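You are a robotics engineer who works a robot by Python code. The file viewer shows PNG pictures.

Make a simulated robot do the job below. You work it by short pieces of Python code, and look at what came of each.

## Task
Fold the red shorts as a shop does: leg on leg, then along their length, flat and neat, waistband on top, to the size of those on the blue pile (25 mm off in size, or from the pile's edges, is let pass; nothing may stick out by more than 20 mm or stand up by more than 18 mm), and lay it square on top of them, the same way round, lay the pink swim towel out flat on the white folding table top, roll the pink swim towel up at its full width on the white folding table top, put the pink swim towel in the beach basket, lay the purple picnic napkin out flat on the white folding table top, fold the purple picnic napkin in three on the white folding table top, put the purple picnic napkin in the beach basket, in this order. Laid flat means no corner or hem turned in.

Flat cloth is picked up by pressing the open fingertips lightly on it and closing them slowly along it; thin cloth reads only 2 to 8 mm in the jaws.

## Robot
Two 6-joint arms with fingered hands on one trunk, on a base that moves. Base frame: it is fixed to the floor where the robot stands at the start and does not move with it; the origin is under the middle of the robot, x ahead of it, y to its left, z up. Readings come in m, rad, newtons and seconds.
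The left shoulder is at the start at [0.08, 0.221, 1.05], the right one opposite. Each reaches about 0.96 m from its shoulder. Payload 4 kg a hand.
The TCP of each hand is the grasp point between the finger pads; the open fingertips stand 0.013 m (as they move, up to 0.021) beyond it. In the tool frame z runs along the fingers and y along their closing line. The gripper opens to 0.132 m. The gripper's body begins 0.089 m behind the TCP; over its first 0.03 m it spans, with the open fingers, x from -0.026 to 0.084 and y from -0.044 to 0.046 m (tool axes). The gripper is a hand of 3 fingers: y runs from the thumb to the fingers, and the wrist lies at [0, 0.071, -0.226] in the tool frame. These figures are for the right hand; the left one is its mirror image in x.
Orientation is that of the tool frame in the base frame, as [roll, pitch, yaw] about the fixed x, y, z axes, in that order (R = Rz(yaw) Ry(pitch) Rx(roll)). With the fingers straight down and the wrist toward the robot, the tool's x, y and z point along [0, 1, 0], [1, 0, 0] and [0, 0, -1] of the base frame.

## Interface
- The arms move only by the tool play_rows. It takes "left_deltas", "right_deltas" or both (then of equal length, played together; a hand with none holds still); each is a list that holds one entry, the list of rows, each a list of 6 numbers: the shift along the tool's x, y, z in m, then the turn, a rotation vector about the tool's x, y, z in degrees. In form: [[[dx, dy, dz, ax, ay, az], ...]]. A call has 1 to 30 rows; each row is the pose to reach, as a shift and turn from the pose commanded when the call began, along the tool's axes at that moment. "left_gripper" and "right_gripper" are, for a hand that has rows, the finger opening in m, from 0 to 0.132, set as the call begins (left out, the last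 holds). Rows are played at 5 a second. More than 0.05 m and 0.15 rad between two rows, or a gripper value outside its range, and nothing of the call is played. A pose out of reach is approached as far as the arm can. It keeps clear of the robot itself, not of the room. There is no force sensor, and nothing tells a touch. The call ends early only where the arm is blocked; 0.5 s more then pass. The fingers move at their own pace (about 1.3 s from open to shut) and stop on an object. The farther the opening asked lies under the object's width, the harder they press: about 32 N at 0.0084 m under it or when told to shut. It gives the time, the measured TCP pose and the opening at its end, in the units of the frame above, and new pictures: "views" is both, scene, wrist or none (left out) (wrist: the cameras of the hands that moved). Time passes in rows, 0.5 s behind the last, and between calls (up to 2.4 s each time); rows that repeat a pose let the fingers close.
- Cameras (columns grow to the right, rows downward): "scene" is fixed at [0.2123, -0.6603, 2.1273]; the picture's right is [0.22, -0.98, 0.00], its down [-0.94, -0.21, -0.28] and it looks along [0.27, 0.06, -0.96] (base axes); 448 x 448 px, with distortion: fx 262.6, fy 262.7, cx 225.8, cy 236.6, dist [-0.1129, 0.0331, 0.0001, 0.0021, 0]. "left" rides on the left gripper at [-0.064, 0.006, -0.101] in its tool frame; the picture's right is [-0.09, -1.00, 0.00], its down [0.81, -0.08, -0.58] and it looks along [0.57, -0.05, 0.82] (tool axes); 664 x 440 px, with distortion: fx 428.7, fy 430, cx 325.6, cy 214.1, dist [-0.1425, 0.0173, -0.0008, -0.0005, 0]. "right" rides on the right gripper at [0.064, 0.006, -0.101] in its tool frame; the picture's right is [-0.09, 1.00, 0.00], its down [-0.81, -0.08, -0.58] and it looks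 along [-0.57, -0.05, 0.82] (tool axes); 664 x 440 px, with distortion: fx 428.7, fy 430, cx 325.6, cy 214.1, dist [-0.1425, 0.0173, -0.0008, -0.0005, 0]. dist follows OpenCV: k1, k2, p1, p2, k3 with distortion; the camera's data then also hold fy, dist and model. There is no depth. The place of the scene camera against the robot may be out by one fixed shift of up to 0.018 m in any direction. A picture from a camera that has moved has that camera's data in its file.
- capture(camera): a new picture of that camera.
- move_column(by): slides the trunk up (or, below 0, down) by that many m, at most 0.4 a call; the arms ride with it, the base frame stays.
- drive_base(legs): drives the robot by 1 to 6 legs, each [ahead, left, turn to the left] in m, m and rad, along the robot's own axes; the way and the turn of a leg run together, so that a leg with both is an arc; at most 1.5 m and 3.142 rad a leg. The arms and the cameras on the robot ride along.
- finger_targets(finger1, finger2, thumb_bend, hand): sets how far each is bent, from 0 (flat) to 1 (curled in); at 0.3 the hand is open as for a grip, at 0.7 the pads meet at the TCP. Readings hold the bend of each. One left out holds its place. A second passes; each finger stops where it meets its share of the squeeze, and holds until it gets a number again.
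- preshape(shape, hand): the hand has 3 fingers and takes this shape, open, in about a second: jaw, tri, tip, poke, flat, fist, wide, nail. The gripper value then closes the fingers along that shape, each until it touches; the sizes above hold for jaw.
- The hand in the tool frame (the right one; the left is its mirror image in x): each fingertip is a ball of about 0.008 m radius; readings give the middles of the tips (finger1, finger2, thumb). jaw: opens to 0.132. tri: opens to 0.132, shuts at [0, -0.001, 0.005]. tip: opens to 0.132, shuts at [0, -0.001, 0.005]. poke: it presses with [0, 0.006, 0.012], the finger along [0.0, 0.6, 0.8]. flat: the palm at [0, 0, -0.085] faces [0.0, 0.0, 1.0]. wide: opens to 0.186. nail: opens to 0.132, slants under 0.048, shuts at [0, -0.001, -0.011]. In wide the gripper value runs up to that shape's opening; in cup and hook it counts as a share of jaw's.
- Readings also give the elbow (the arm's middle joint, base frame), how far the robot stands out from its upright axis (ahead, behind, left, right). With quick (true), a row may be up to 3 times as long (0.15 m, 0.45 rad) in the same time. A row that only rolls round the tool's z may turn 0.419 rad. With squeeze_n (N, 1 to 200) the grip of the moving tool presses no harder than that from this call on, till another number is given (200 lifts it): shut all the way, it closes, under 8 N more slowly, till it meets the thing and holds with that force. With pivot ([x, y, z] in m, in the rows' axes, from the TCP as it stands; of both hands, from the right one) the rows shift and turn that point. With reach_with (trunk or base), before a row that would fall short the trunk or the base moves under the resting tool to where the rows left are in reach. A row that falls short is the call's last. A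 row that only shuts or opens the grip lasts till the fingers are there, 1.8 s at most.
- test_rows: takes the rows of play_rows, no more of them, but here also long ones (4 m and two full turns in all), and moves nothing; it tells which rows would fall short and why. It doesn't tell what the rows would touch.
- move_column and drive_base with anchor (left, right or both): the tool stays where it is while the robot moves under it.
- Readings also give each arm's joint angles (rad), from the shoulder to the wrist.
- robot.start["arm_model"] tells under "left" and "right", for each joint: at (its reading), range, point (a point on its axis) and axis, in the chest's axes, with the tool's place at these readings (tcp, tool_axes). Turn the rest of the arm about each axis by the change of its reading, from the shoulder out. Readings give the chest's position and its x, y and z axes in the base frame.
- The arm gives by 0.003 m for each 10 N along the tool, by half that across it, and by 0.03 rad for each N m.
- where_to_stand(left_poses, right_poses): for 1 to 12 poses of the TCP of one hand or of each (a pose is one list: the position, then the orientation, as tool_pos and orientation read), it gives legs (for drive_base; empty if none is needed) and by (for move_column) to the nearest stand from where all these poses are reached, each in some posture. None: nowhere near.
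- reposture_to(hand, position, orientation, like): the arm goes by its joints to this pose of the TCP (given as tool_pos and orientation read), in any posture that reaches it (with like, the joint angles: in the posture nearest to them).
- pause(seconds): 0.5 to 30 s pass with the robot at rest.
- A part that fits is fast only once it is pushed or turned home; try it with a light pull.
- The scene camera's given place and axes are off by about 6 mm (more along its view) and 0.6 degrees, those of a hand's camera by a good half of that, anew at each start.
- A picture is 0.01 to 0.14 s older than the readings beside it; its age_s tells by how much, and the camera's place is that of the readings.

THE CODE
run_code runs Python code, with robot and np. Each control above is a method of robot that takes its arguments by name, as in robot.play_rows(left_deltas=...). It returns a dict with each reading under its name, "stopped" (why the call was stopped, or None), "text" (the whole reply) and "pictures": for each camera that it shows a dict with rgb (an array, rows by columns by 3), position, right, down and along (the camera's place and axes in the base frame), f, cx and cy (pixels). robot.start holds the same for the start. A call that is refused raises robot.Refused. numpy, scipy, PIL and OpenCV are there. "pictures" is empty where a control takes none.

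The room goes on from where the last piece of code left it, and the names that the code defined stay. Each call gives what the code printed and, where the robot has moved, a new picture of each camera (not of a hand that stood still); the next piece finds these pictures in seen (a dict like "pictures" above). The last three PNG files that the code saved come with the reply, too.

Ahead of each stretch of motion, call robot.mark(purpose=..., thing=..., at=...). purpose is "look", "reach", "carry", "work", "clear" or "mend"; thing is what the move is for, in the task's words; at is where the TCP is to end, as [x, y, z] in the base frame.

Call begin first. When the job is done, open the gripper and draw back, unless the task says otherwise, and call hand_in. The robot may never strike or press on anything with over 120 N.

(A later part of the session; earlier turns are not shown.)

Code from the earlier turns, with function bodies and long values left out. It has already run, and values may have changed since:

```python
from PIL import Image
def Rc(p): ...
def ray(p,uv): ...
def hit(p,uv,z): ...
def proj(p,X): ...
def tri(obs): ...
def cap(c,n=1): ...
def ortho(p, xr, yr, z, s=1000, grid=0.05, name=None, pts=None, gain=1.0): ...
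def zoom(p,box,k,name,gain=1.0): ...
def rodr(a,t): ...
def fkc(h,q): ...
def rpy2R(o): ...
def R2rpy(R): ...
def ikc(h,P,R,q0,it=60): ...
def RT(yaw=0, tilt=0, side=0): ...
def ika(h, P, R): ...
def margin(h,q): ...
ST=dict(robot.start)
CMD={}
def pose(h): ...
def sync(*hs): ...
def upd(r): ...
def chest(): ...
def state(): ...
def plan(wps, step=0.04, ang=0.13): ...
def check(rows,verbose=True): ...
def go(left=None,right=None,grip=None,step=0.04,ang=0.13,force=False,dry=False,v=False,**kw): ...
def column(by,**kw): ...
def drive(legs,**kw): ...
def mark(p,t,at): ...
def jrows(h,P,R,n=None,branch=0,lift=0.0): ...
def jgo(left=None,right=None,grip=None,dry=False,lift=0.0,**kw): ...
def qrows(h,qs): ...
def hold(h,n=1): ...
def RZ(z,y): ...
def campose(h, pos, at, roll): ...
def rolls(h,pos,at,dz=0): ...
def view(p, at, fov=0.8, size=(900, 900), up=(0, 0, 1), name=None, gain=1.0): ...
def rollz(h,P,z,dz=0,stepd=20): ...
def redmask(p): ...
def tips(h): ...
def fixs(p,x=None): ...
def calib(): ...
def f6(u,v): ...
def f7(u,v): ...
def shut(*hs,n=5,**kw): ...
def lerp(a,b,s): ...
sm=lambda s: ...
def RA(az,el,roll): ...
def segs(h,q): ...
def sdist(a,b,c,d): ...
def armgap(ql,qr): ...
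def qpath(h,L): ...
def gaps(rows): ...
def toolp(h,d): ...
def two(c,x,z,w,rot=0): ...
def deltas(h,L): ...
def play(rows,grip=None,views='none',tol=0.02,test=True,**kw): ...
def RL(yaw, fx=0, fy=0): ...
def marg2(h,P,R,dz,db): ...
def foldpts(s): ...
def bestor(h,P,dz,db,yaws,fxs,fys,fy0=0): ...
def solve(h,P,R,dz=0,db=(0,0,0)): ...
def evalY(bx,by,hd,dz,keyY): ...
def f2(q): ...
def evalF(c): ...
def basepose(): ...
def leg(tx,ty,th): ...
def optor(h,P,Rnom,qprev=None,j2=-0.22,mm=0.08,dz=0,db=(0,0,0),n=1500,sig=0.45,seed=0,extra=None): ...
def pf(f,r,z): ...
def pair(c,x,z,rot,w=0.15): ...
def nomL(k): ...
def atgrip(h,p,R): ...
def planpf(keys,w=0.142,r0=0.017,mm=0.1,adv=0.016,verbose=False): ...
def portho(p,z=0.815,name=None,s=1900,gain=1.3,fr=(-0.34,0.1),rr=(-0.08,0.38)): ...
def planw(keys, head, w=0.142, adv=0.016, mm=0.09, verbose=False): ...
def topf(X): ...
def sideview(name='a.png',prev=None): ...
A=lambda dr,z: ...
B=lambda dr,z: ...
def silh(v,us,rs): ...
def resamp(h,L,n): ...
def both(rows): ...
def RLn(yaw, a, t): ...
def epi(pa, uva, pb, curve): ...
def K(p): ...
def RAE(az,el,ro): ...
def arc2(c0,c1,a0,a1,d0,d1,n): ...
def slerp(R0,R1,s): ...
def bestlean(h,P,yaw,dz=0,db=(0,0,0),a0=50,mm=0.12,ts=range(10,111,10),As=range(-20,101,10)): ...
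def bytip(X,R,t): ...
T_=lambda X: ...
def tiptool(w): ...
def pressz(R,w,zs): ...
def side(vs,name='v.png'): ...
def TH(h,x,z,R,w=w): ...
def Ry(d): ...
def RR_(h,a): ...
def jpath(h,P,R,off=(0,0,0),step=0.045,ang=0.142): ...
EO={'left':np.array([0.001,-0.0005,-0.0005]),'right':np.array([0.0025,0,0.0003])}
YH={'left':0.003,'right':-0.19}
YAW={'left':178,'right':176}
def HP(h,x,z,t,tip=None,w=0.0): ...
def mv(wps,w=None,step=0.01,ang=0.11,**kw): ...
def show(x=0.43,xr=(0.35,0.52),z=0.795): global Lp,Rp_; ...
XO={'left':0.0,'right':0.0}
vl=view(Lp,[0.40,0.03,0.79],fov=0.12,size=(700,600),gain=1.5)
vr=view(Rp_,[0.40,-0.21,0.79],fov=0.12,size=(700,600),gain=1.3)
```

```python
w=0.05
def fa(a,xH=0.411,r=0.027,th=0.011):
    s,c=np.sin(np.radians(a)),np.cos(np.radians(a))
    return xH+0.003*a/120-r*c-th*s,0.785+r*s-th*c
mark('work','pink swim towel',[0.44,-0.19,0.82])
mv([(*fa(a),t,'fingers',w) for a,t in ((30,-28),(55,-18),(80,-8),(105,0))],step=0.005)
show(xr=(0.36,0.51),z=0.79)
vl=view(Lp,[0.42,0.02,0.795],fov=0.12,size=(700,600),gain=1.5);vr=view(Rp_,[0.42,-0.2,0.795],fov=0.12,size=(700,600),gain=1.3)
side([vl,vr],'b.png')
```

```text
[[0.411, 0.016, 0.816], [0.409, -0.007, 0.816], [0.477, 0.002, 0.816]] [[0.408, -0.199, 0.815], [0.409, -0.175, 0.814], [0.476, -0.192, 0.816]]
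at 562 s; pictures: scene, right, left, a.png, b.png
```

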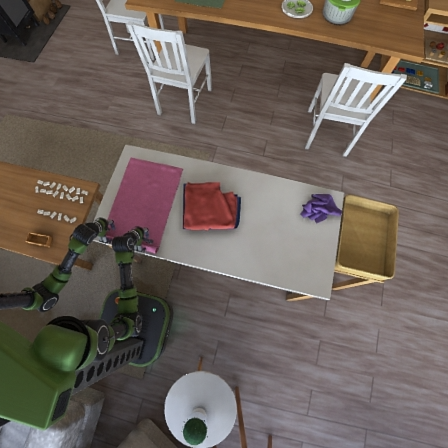

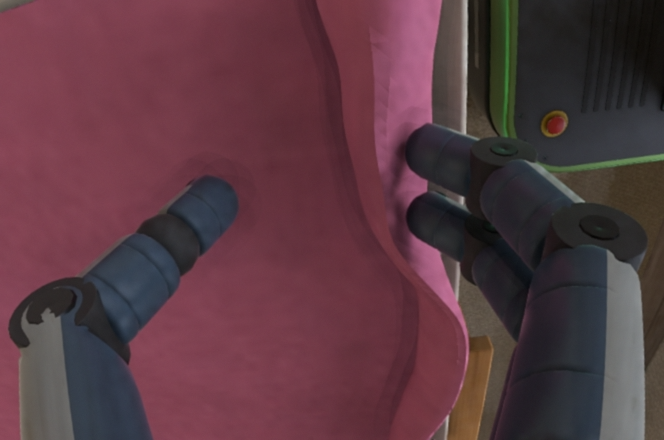

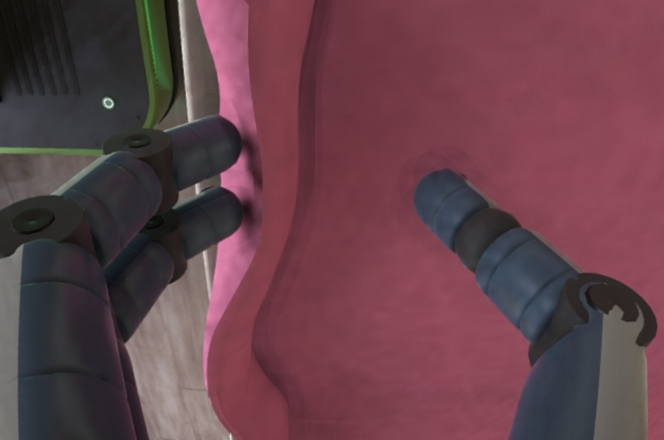

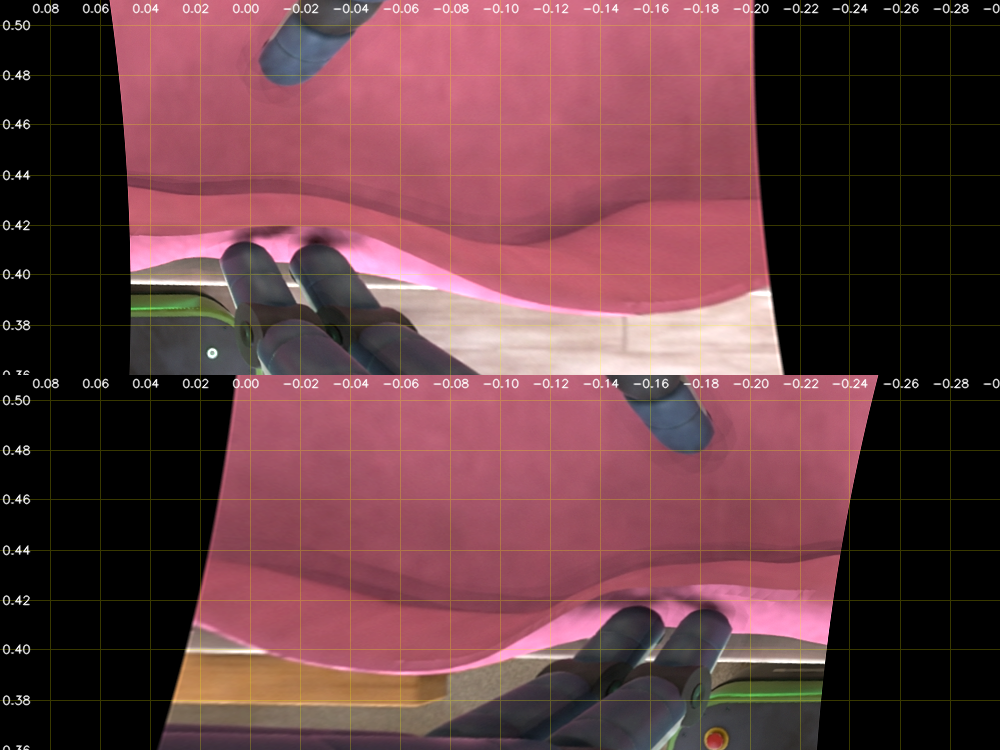

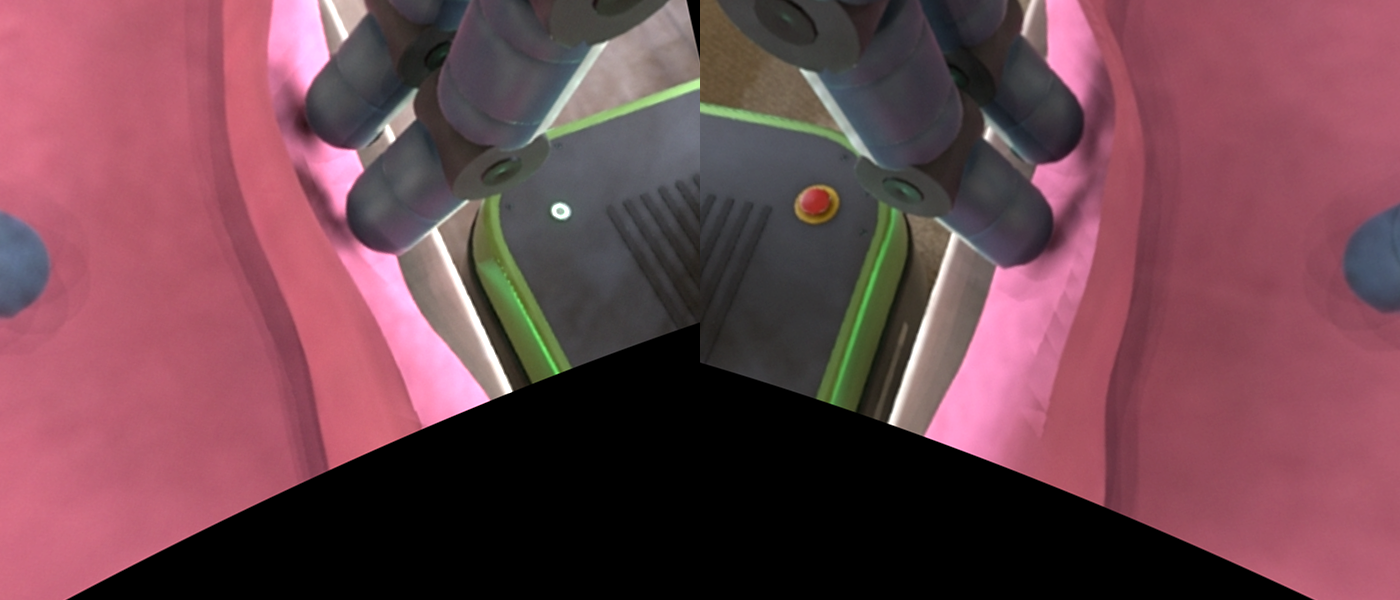

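```python
mv([(0.418,0.817,3,'fingers',w),(0.430,0.819,6,'fingers',w)],step=0.005)
show(xr=(0.37,0.52),z=0.787)
```

```text
[[0.43, 0.015, 0.822], [0.428, -0.008, 0.822], [0.496, 0.001, 0.814]] [[0.428, -0.199, 0.82], [0.429, -0.175, 0.82], [0.495, -0.192, 0.814]]
at 564 s; pictures: scene, right, left, a.png
```

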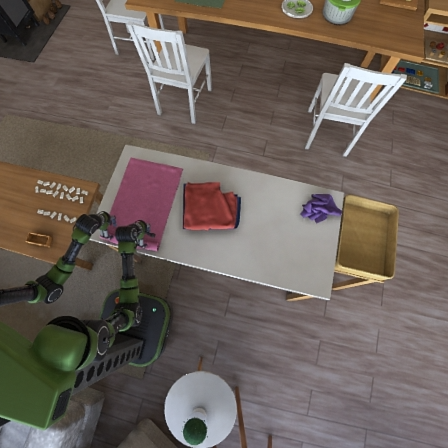

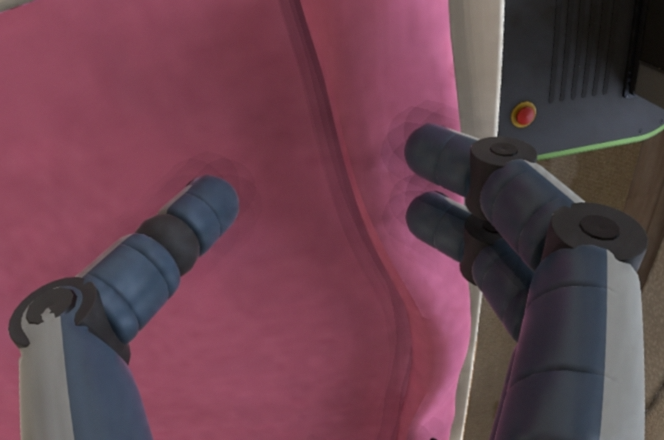

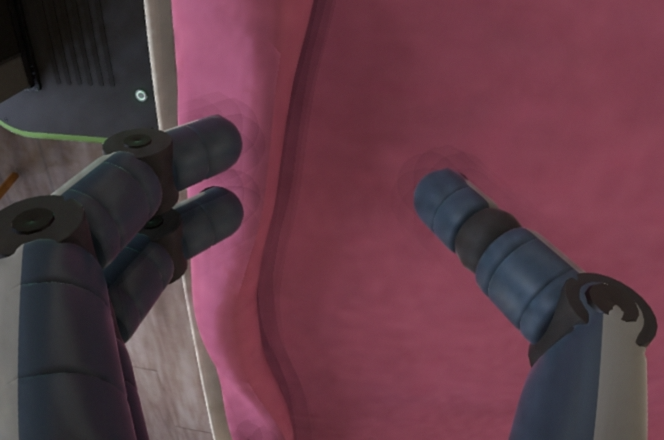

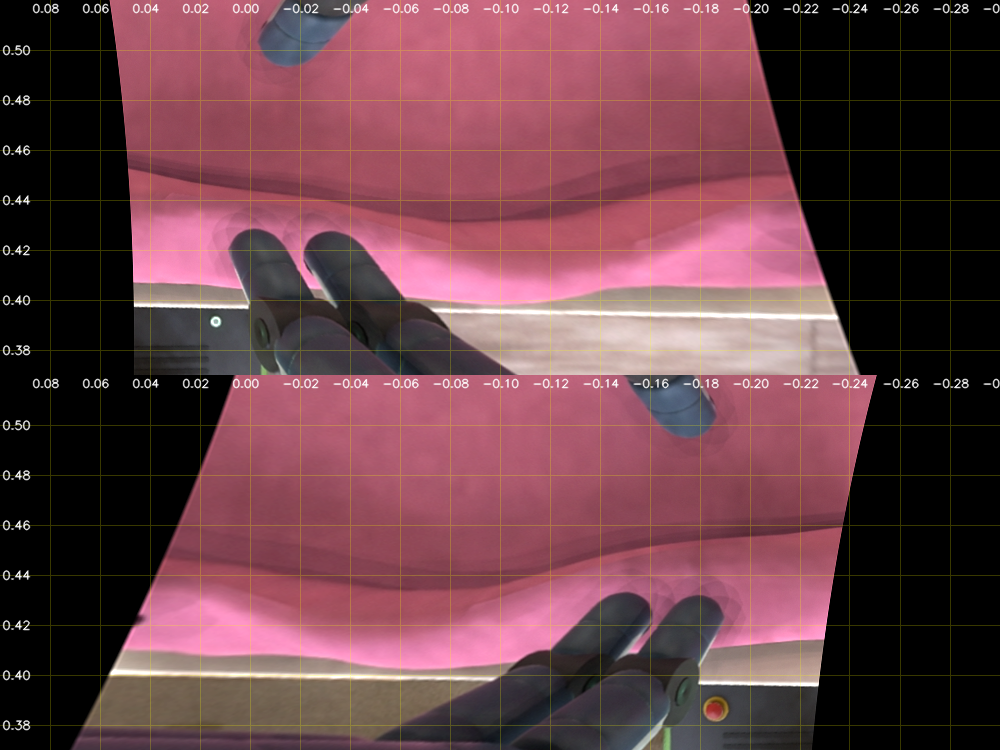

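```python
mv([(0.436,0.816,6,'fingers',w),(0.452,0.813,6,'fingers',w)],step=0.005)
show(xr=(0.38,0.53),z=0.787)
vl=view(Lp,[0.45,-0.02,0.795],fov=0.14,size=(700,700),gain=1.5);vr=view(Rp_,[0.45,-0.17,0.795],fov=0.14,size=(700,700),gain=1.3)
side([vl,vr],'b.png');print(Lp['position'],Rp_['position'])
```

```text
[[0.453, 0.018, 0.814], [0.452, -0.006, 0.814], [0.519, 0.003, 0.807]] [[0.451, -0.199, 0.814], [0.451, -0.175, 0.814], [0.518, -0.192, 0.809]]
[0.4924 0.0686 0.9187] [ 0.4837 -0.2555  0.9186]
at 566 s; pictures: scene, right, left, a.png, b.png
```

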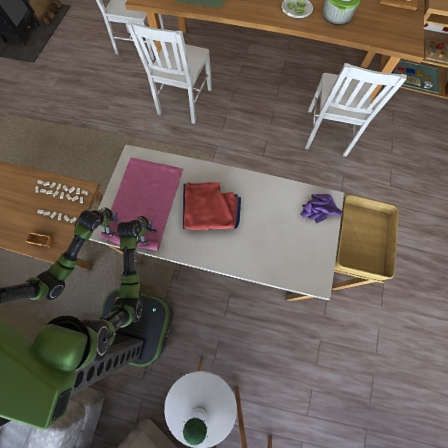

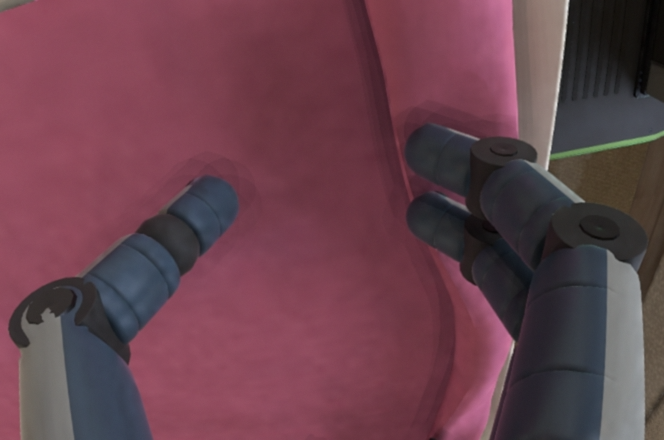

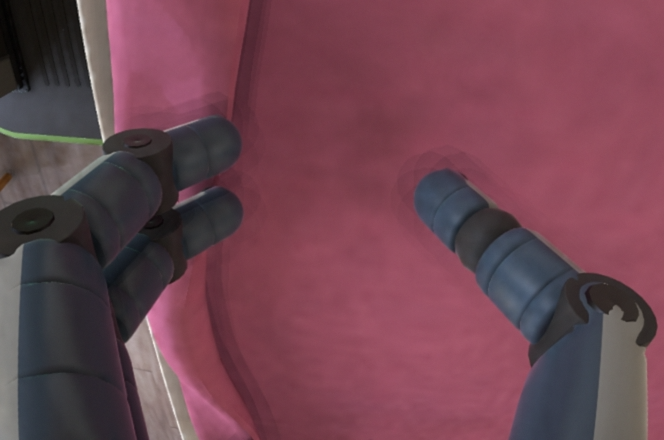

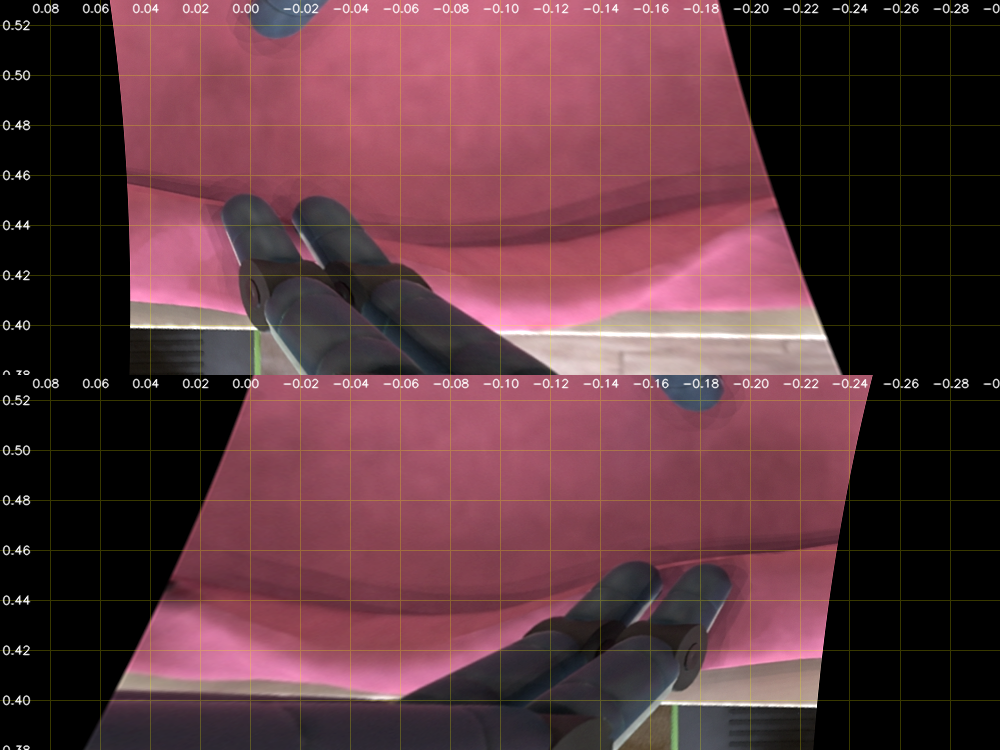

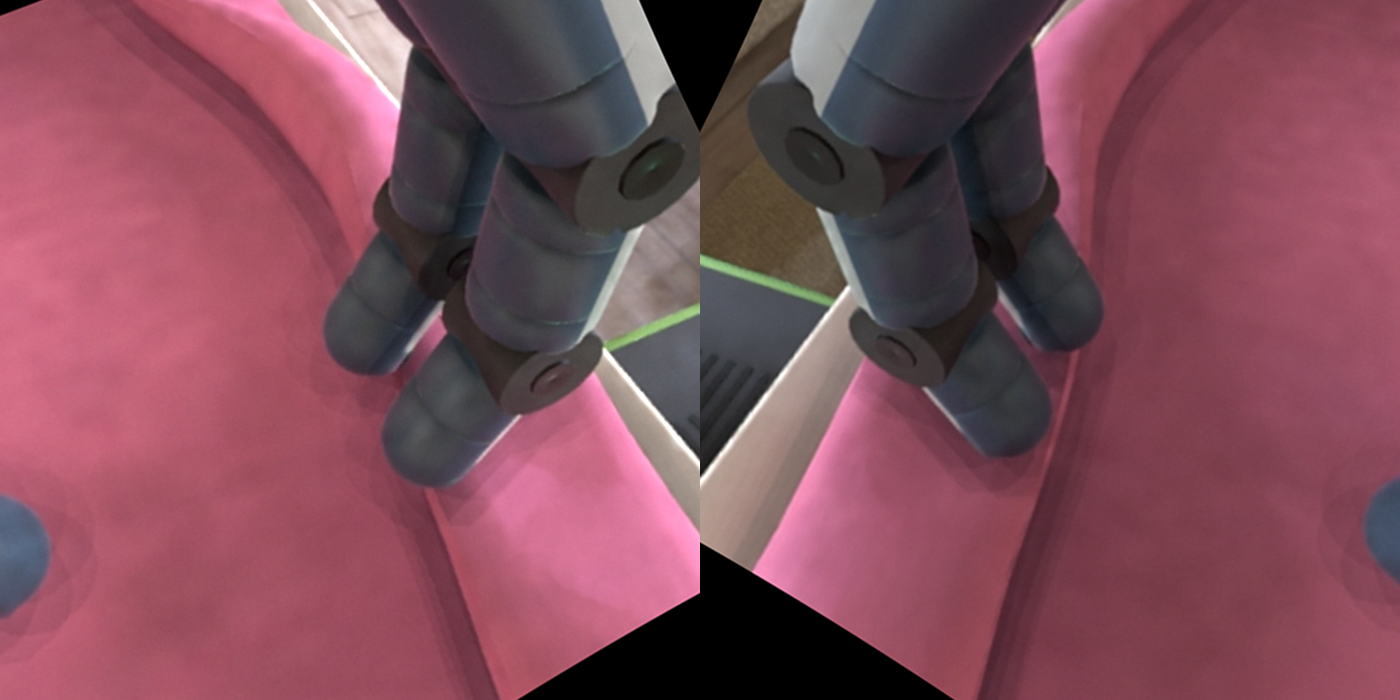

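```python
YH['right']=-0.095
a=HP('right',0.392,0.842,0,'fingers',w);b=HP('right',0.392,0.812,0,'fingers',w)
PLv=np.array([0.44,0.135,0.825]);RLv=RT(178,0,22)
print(solve('left',PLv,RLv))
rows=plan({'right':[CMD['right'][0]+[-0.003,0.005,0.028],a,b],'left':[CMD['left'][0]+[-0.003,0.01,0.028],(PLv+[0,0,0.02],RLv),(PLv,RLv)]},[0.015,0.03,0.012],0.11)
assert check(rows);print(gaps(rows).min())
mark('work','pink swim towel',b[0]);play(rows)
Lp=cap('left',2);Rp_=cap('right',1)
v=view(Lp,[0.435,0.03,0.795],fov=0.13,size=(1000,800),gain=1.5,name='b.png');print(Lp['position'],tips('right').round(3))
```

```text
(array([ 0.1935, -0.0479,  0.    ,  1.892 ,  0.4831, -1.2137,  3.0375]), np.float64(-0.0355243258201261))
chk right n 10 margin 0.16 elbowz 0.97 jump 0.06 qend [-0.54  0.03  0.    1.85 -0.4  -1.3  -2.54]  []
chk left n 10 margin -0.13 elbowz 0.98 jump 6.20 qend [ 0.19 -0.05  0.    1.89  0.48 -1.21  3.04] BAD [(4, [-0.03, 0.02, 0.0, 1.92, 0.2, -1.27, -3.05]), (5, [0.08, -0.01, 0.0, 1.94, 0.34, -1.26, -3.13]), (6, [0.19, -0.04, 0.0, 1.94, 0.47, -1.27, 3.07])]
Traceback (most recent call last):
  File "code221", line 7, in <module>
    assert check(rows);print(gaps(rows).min())
           ~~~~~^^^^^^
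AssertionError
at 566 s; pictures: none, as the robot has not moved
```

```python
PLv=np.array([0.445,0.125,0.82]);RLv=RLn(204,-80,22)
print(solve('left',PLv,RLv))
rows=plan({'right':[CMD['right'][0]+[-0.003,0.005,0.028],a,b],'left':[CMD['left'][0]+[-0.003,0.01,0.028],(PLv+[0,0,0.02],RLv),(PLv,RLv)]},[0.015,0.03,0.012],0.11)
assert check(rows);print(gaps(rows).min())
mark('work','pink swim towel',b[0]);play(rows,grip={'left':0.09})
Lp=cap('left',2);Rp_=cap('right',1)
v=view(Lp,[0.435,0.03,0.795],fov=0.13,size=(1000,800),gain=1.5,name='b.png');print(Lp['position'],tips('right').round(3))
```

```text
(array([ 0.0809, -0.0797,  0.    ,  1.9312,  0.1027, -1.1617, -2.6713]), np.float64(0.33070513688947223))
chk right n 11 margin 0.16 elbowz 0.97 jump 0.05 qend [-0.54  0.03  0.    1.85 -0.4  -1.3  -2.54]  []
chk left n 11 margin 0.13 elbowz 0.98 jump 0.07 qend [ 0.08 -0.08  0.    1.93  0.1  -1.16 -2.67]  []
0.0848599647800655
[0.4094 0.2137 0.8911] [[ 0.389 -0.104  0.813]
 [ 0.391 -0.08   0.813]
 [ 0.457 -0.096  0.814]]
at 569 s; pictures: scene, right, left, b.png
```

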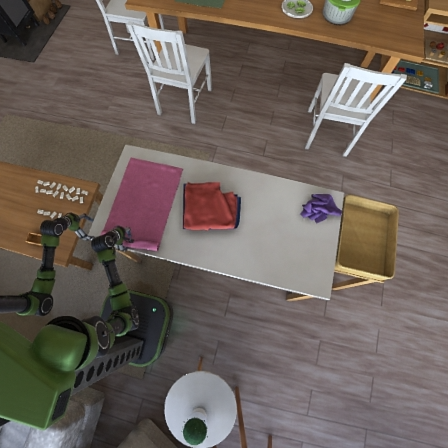

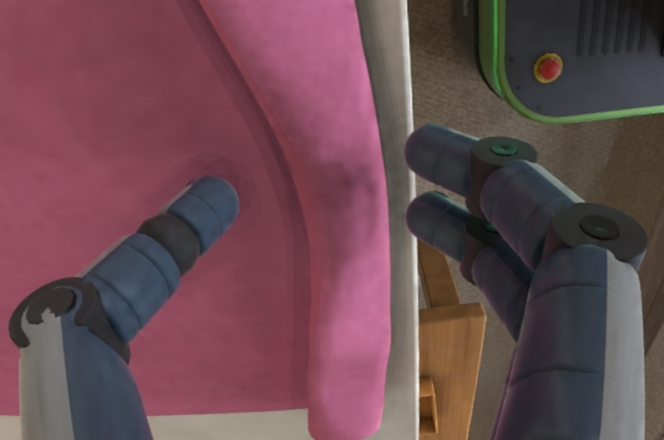

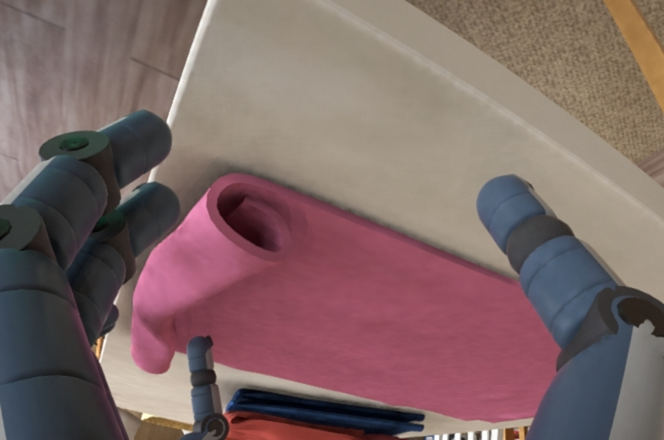

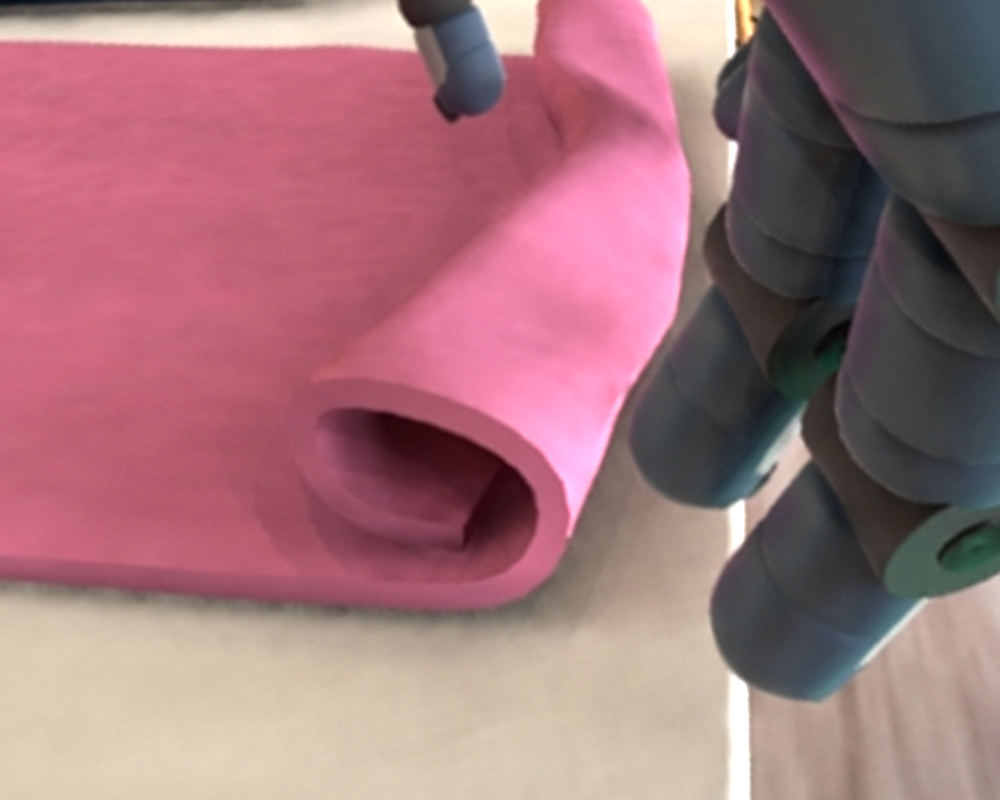

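```python
def cyc(xc,rad,p0,p1,n=5,ind=0.004,zc=None):
    zc=0.784+rad if zc is None else zc;out=[]
    for p in np.linspace(p0,p1,n):
        c=xc+rad*np.radians(p-p0);d=rad+0.008-ind
        out.append((c+d*np.sin(np.radians(p)),zc+d*np.cos(np.radians(p))))
    return out
pts=cyc(0.418,0.017,-62,10);print(np.round(pts,3))
go(right=[HP('right',x,z,0,'fingers',w) for x,z in pts],step=0.006)
Lp=cap('left',2);Rp_=cap('right',1)
v=view(Lp,[0.445,0.0,0.795],fov=0.15,size=(800,700),gain=1.5);side([v,ortho(Rp_,(0.37,0.52),(-0.2,0.1),0.8,s=2000,gain=1.3,grid=0.02)],'b.png');print(tips('right').round(3))
```

```text
[[0.399 0.811]
 [0.409 0.816]
 [0.419 0.82 ]
 [0.431 0.822]
 [0.443 0.822]]
[[ 0.442 -0.104  0.823]
 [ 0.444 -0.08   0.824]
 [ 0.51  -0.097  0.824]]
at 571 s; pictures: scene, right, b.png
```

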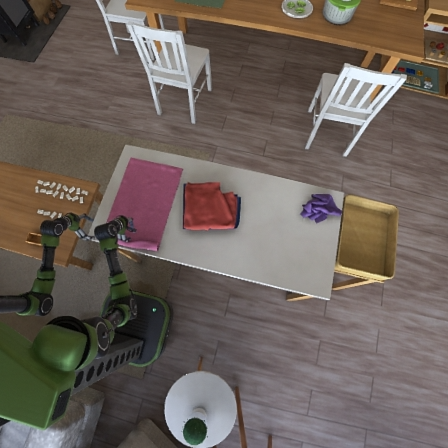

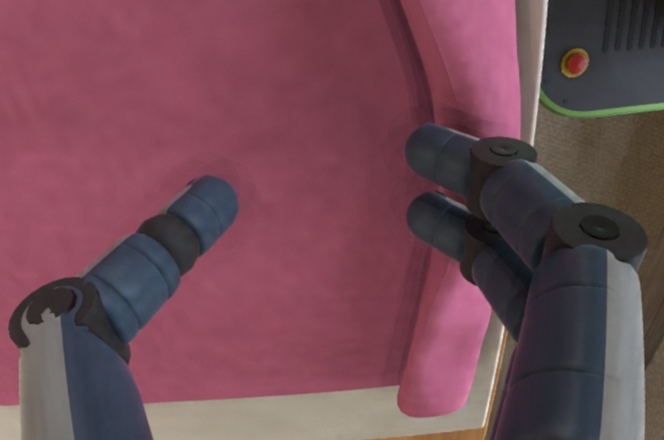

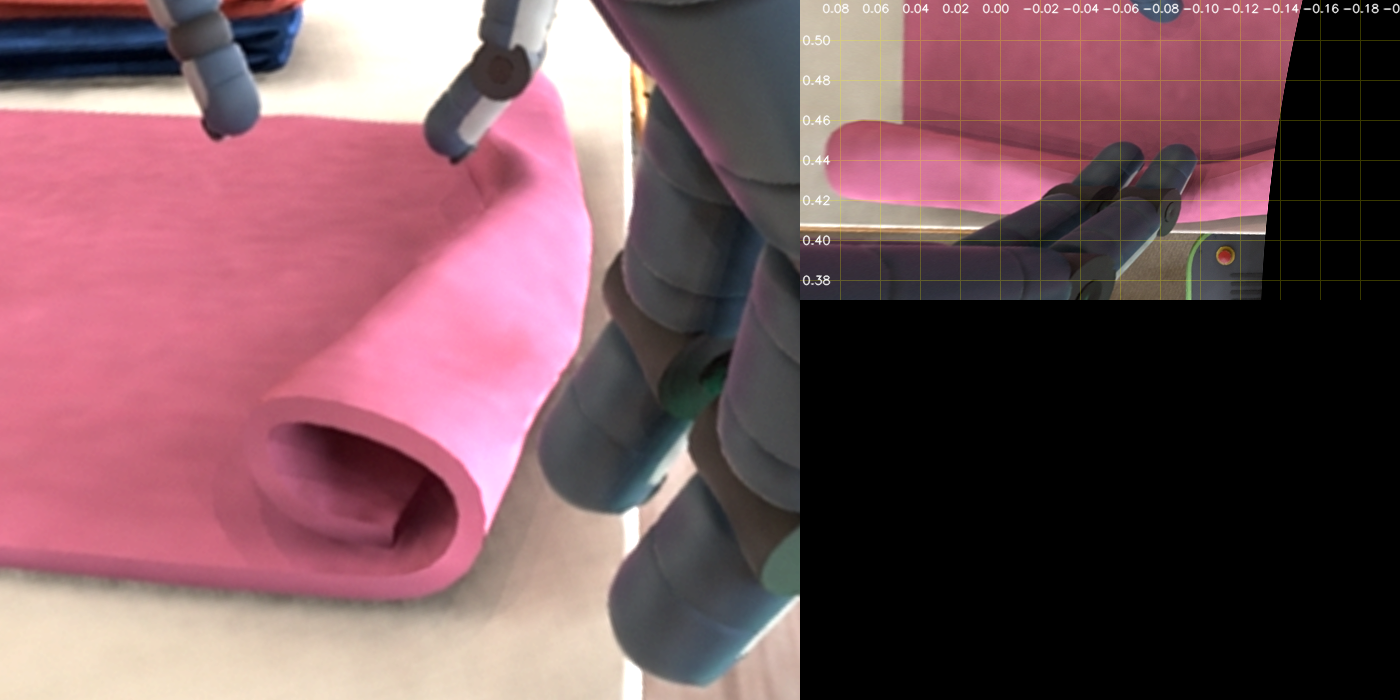

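```python
import inspect
state()
print(tips('right'),tips('left'))
show()
```

```text
left [0.4464 0.1247 0.8189] err [ 0.0014 -0.0003 -0.0011] rot err 0.4 w 0.0894 q [ 0.08 -0.09  0.    1.92  0.11 -1.14 -2.68]
right [ 0.4764 -0.0942  0.8285] err [ 0.0032  0.0008 -0.    ] rot err 0.4 w 0.0508 q [-0.48  0.15  0.    1.72 -0.37 -1.27 -2.59]
base [-0.0597, -0.0544, -0.003] chest [-0.0599, -0.075, 1.3533] t 571.3
[[ 0.4424 -0.1039  0.8234]
 [ 0.4437 -0.0798  0.8235]
 [ 0.51   -0.0965  0.8243]] [[0.3932 0.1124 0.8149]
 [0.4034 0.0931 0.8234]
 [0.4958 0.1441 0.8103]]
[[0.393, 0.112, 0.815], [0.403, 0.093, 0.823], [0.496, 0.144, 0.81]] [[0.442, -0.104, 0.823], [0.444, -0.08, 0.824], [0.51, -0.097, 0.824]]
at 571 s; pictures: a.png
```

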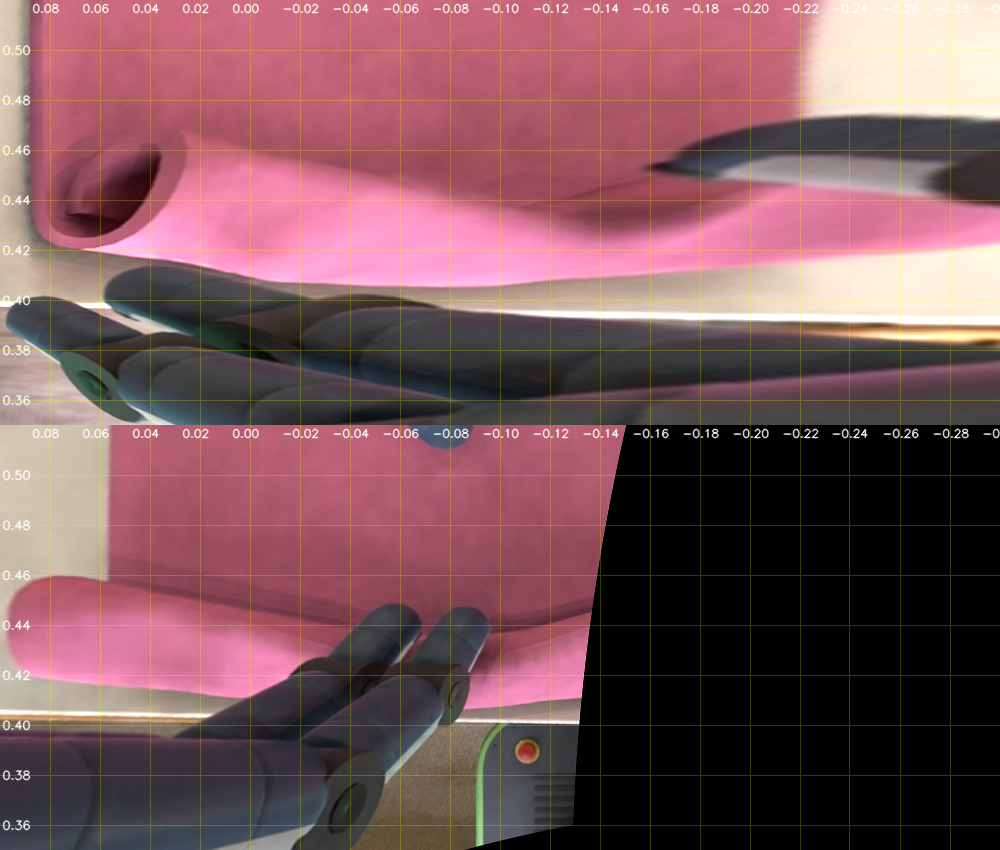

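```python
S=cap('scene',1)
side([Lp['rgb'],Rp_['rgb']],'a.png')
ortho(fixs(S) if False else S,(0.3,1.05),(-0.45,0.25),0.785,s=1200,name='b.png')
print(YH,YAW,XO,EO,w)
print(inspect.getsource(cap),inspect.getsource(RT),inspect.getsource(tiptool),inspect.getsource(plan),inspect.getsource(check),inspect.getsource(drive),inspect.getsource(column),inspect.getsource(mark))
```

```text
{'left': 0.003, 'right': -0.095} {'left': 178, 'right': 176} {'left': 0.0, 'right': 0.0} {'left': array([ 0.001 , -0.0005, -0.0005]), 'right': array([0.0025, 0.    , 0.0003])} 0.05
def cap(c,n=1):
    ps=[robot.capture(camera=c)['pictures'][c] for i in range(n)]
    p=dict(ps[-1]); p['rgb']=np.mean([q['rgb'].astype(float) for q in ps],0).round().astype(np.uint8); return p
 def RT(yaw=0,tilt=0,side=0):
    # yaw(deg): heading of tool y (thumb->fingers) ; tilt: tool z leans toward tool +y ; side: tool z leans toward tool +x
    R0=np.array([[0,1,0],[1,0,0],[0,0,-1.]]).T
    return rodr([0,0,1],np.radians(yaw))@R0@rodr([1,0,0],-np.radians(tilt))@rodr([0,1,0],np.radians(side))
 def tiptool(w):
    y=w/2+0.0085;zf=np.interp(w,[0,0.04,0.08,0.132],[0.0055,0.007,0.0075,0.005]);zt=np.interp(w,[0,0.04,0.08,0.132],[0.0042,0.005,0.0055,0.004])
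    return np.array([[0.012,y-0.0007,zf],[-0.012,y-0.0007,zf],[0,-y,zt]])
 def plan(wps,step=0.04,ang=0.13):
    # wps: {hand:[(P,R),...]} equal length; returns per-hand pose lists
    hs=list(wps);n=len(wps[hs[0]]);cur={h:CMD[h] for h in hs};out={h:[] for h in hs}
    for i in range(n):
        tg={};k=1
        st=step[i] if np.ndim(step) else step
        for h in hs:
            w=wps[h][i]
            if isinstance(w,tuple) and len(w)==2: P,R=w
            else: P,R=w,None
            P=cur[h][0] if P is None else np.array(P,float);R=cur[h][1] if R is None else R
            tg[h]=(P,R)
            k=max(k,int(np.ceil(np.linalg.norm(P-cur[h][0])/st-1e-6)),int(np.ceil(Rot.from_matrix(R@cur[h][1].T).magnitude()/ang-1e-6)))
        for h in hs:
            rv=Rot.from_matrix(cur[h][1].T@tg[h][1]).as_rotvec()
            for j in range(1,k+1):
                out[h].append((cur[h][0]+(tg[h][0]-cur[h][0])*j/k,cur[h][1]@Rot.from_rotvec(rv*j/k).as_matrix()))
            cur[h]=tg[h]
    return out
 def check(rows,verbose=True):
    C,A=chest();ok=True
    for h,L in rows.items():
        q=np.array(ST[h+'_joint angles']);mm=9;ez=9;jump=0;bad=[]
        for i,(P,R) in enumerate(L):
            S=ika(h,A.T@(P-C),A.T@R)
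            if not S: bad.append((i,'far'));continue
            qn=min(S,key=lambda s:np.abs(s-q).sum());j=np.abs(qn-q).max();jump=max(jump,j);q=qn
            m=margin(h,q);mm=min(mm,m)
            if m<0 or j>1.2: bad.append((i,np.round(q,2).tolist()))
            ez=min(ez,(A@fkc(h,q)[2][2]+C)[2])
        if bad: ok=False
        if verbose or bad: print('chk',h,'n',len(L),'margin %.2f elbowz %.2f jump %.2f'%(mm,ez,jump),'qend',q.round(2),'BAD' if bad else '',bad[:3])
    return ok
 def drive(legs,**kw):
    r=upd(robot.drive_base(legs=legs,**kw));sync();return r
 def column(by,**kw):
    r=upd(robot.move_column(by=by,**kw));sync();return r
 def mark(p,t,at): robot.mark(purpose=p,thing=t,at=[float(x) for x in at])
at 571 s; pictures: a.png, b.png
```

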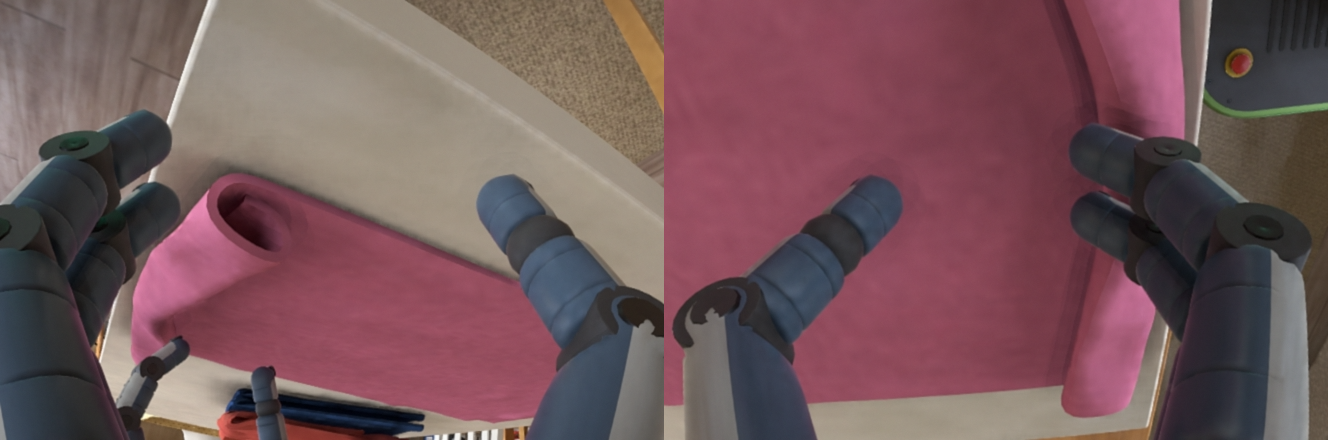

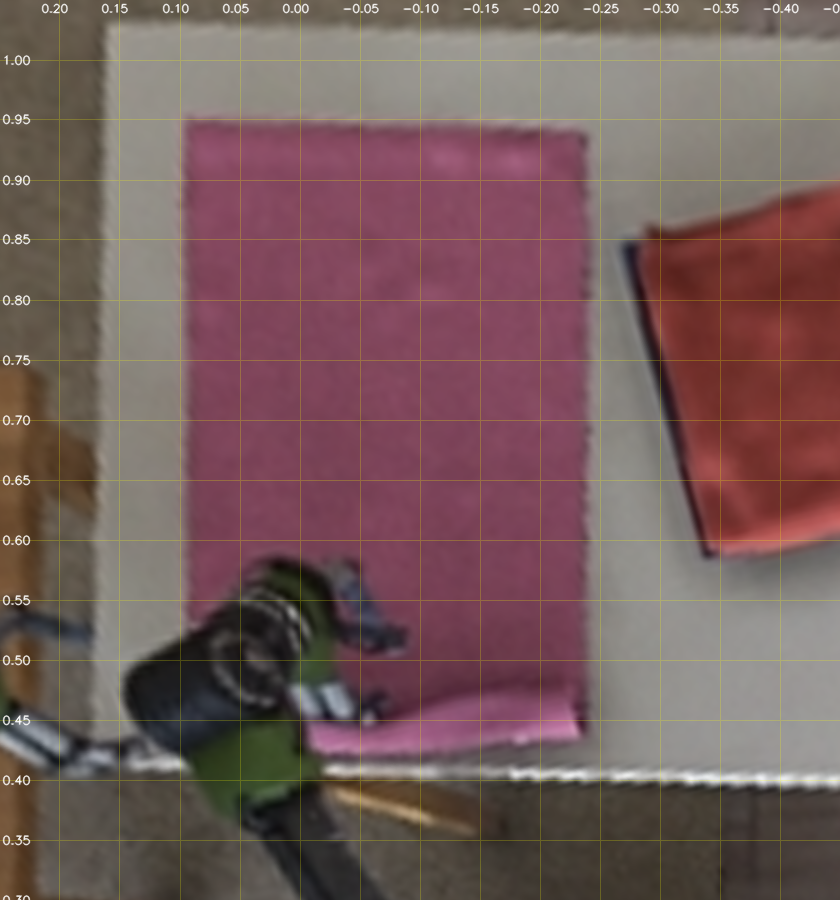

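```python
mark('work','pink swim towel',[0.47,-0.095,0.815])
path=[(0.41,0.825),(0.391,0.818),(0.391,0.803),(0.402,0.803),(0.414,0.808),(0.427,0.811)]
go(right=[HP('right',a,b,0,'fingers',w) for a,b in path],step=[0.03,0.03,0.02,0.008,0.008,0.008])
show()
side([Lp['rgb'],Rp_['rgb']],'b.png')
```

```text
[[0.393, 0.112, 0.815], [0.403, 0.093, 0.823], [0.496, 0.144, 0.81]] [[0.426, -0.103, 0.814], [0.427, -0.079, 0.814], [0.493, -0.096, 0.815]]
at 574 s; pictures: scene, right, a.png, b.png
```

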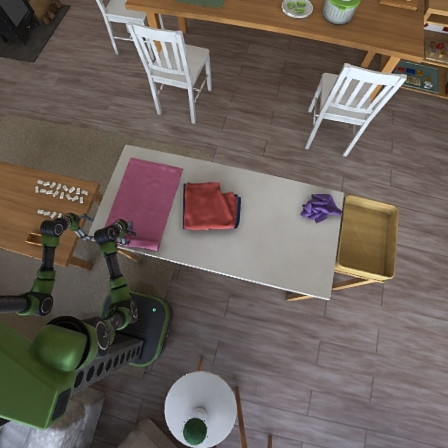

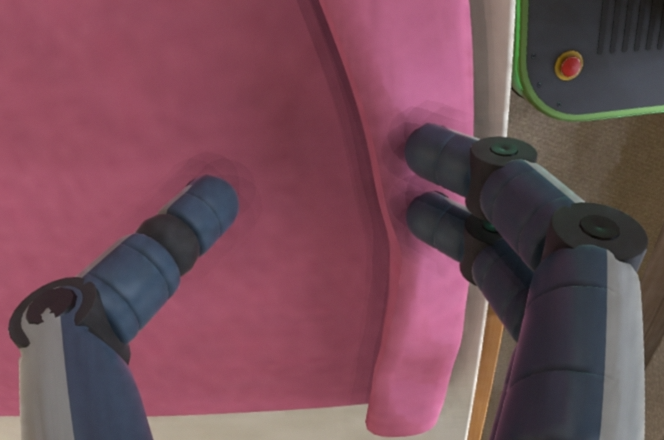

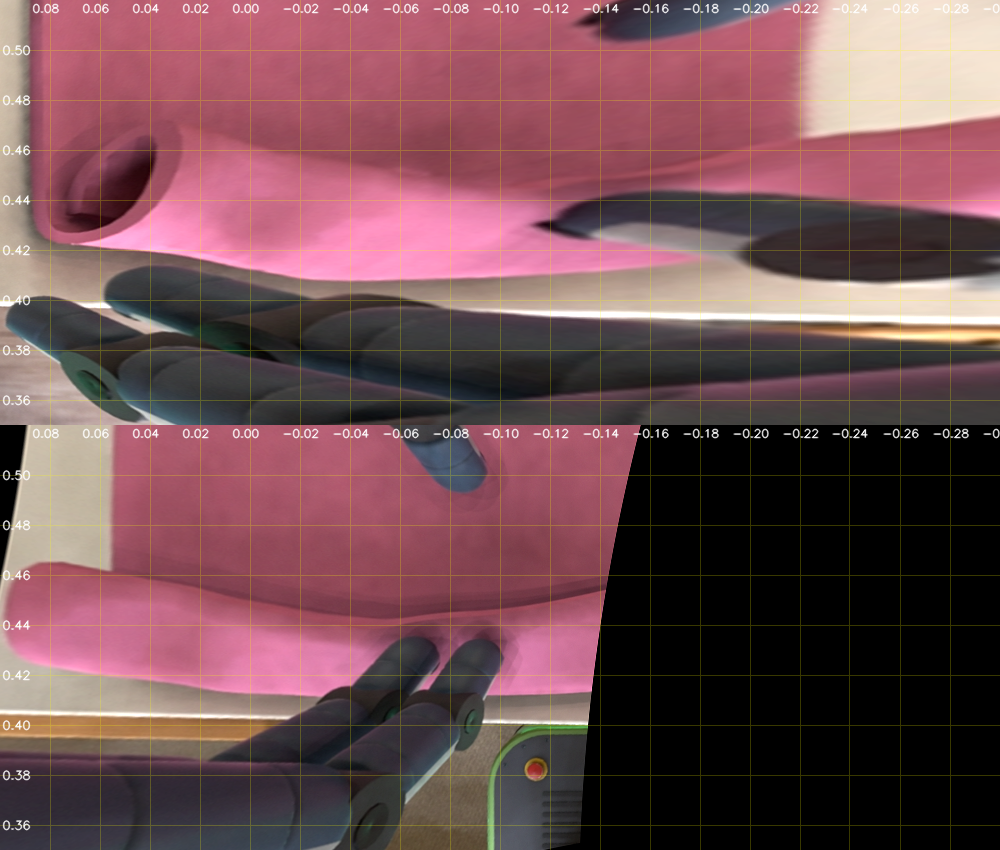

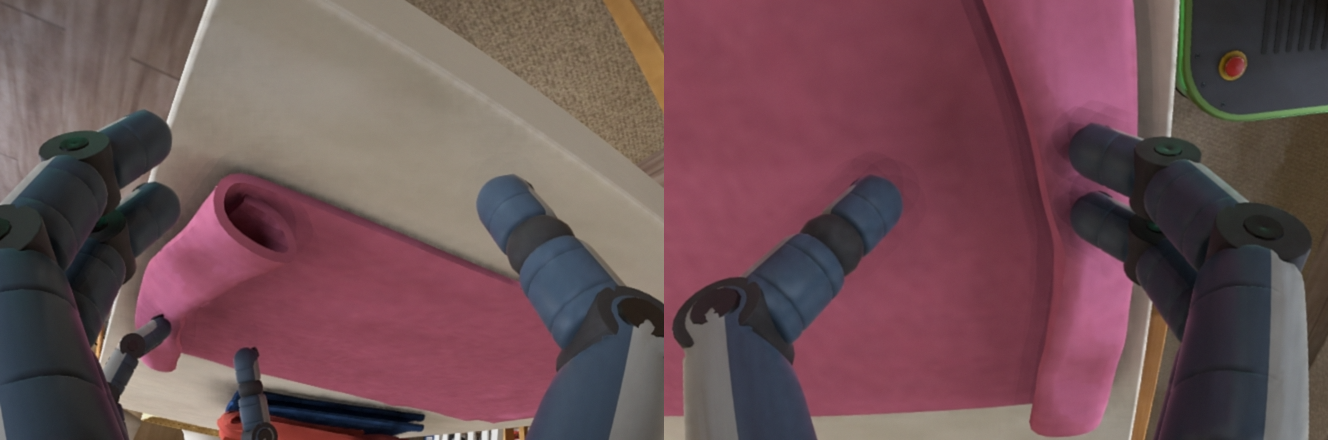

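```python
Lp=cap('left',4);Rp_=cap('right',4)
a=view(Rp_,(0.445,-0.085,0.79),fov=0.14,size=(1000,700),up=(1,0,0),gain=1.4)['rgb']
b=view(Lp,(0.445,-0.06,0.795),fov=0.1,size=(1000,600),gain=1.5)['rgb']
Image.fromarray(np.vstack([a,b])).save('a.png')
print(Rp_['position'],Lp['position'])
```

```text
[ 0.4493 -0.1595  0.9194] [0.4094 0.2137 0.8912]
at 574 s; pictures: a.png
```

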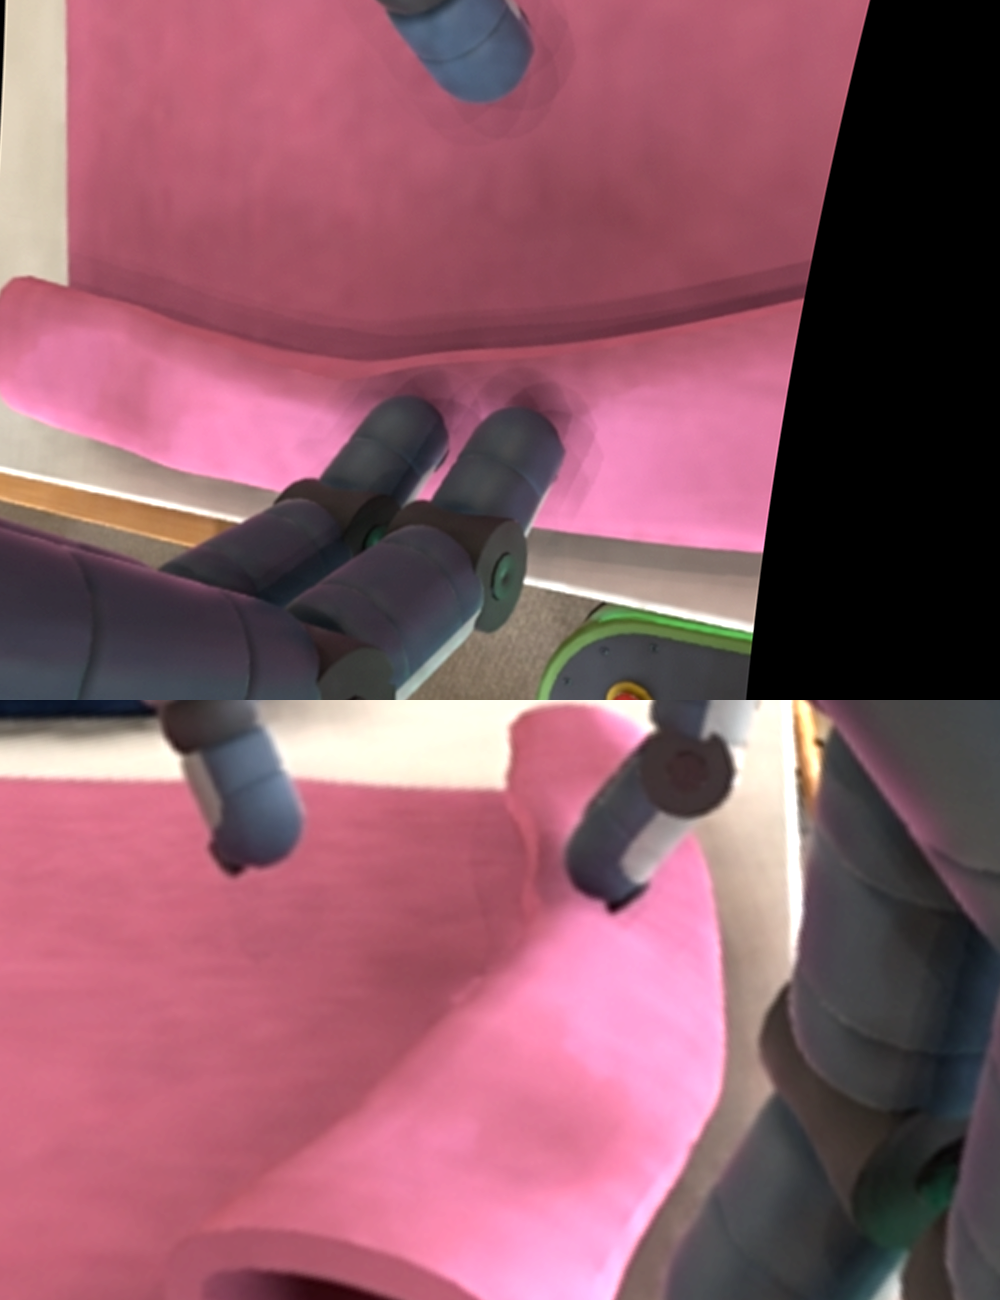

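```python
def HP2(h,f,t,w):
    # f: fingertip (x,z); t: tilt
    return HP(h,f[0],f[1],t,'fingers',w)
mark('work','pink swim towel',[0.43,-0.095,0.80])
go(right=[HP('right',0.422,0.82,0,'fingers',w),HP('right',0.393,0.818,2,'fingers',w),HP('right',0.457,0.7915,4,'thumb',w)],step=[0.03,0.03,0.012])
print(tips('right'))
w=0.036
go(right=[HP('right',0.455,0.7915,11,'thumb',w)],step=0.005,grip={'right':w})
print(tips('right'))
w=0.022
go(right=[HP('right',0.453,0.7915,19,'thumb',w)],step=0.005,grip={'right':w})
print(tips('right'))
def look2(at=(0.445,-0.085,0.79)):
    global Lp,Rp_
    Lp=cap('left',2);Rp_=cap('right',2)
    a=view(Rp_,at,fov=0.14,size=(1000,600),up=(1,0,0),gain=1.4)['rgb']
    b=view(Lp,(at[0],at[1]+0.03,at[2]+0.005),fov=0.12,size=(1000,600),gain=1.5)['rgb']
    Image.fromarray(np.vstack([a,b])).save('a.png')
look2()
```

```text
[[ 0.3884 -0.1034  0.7963]
 [ 0.3896 -0.0793  0.7963]
 [ 0.4559 -0.0959  0.7927]]
[[ 0.4035 -0.1051  0.8016]
 [ 0.4049 -0.081   0.8014]
 [ 0.4572 -0.0963  0.7926]]
[[ 0.4241 -0.1051  0.8024]
 [ 0.4255 -0.0812  0.8035]
 [ 0.4416 -0.095   0.8012]]
at 579 s; pictures: scene, right, a.png
```

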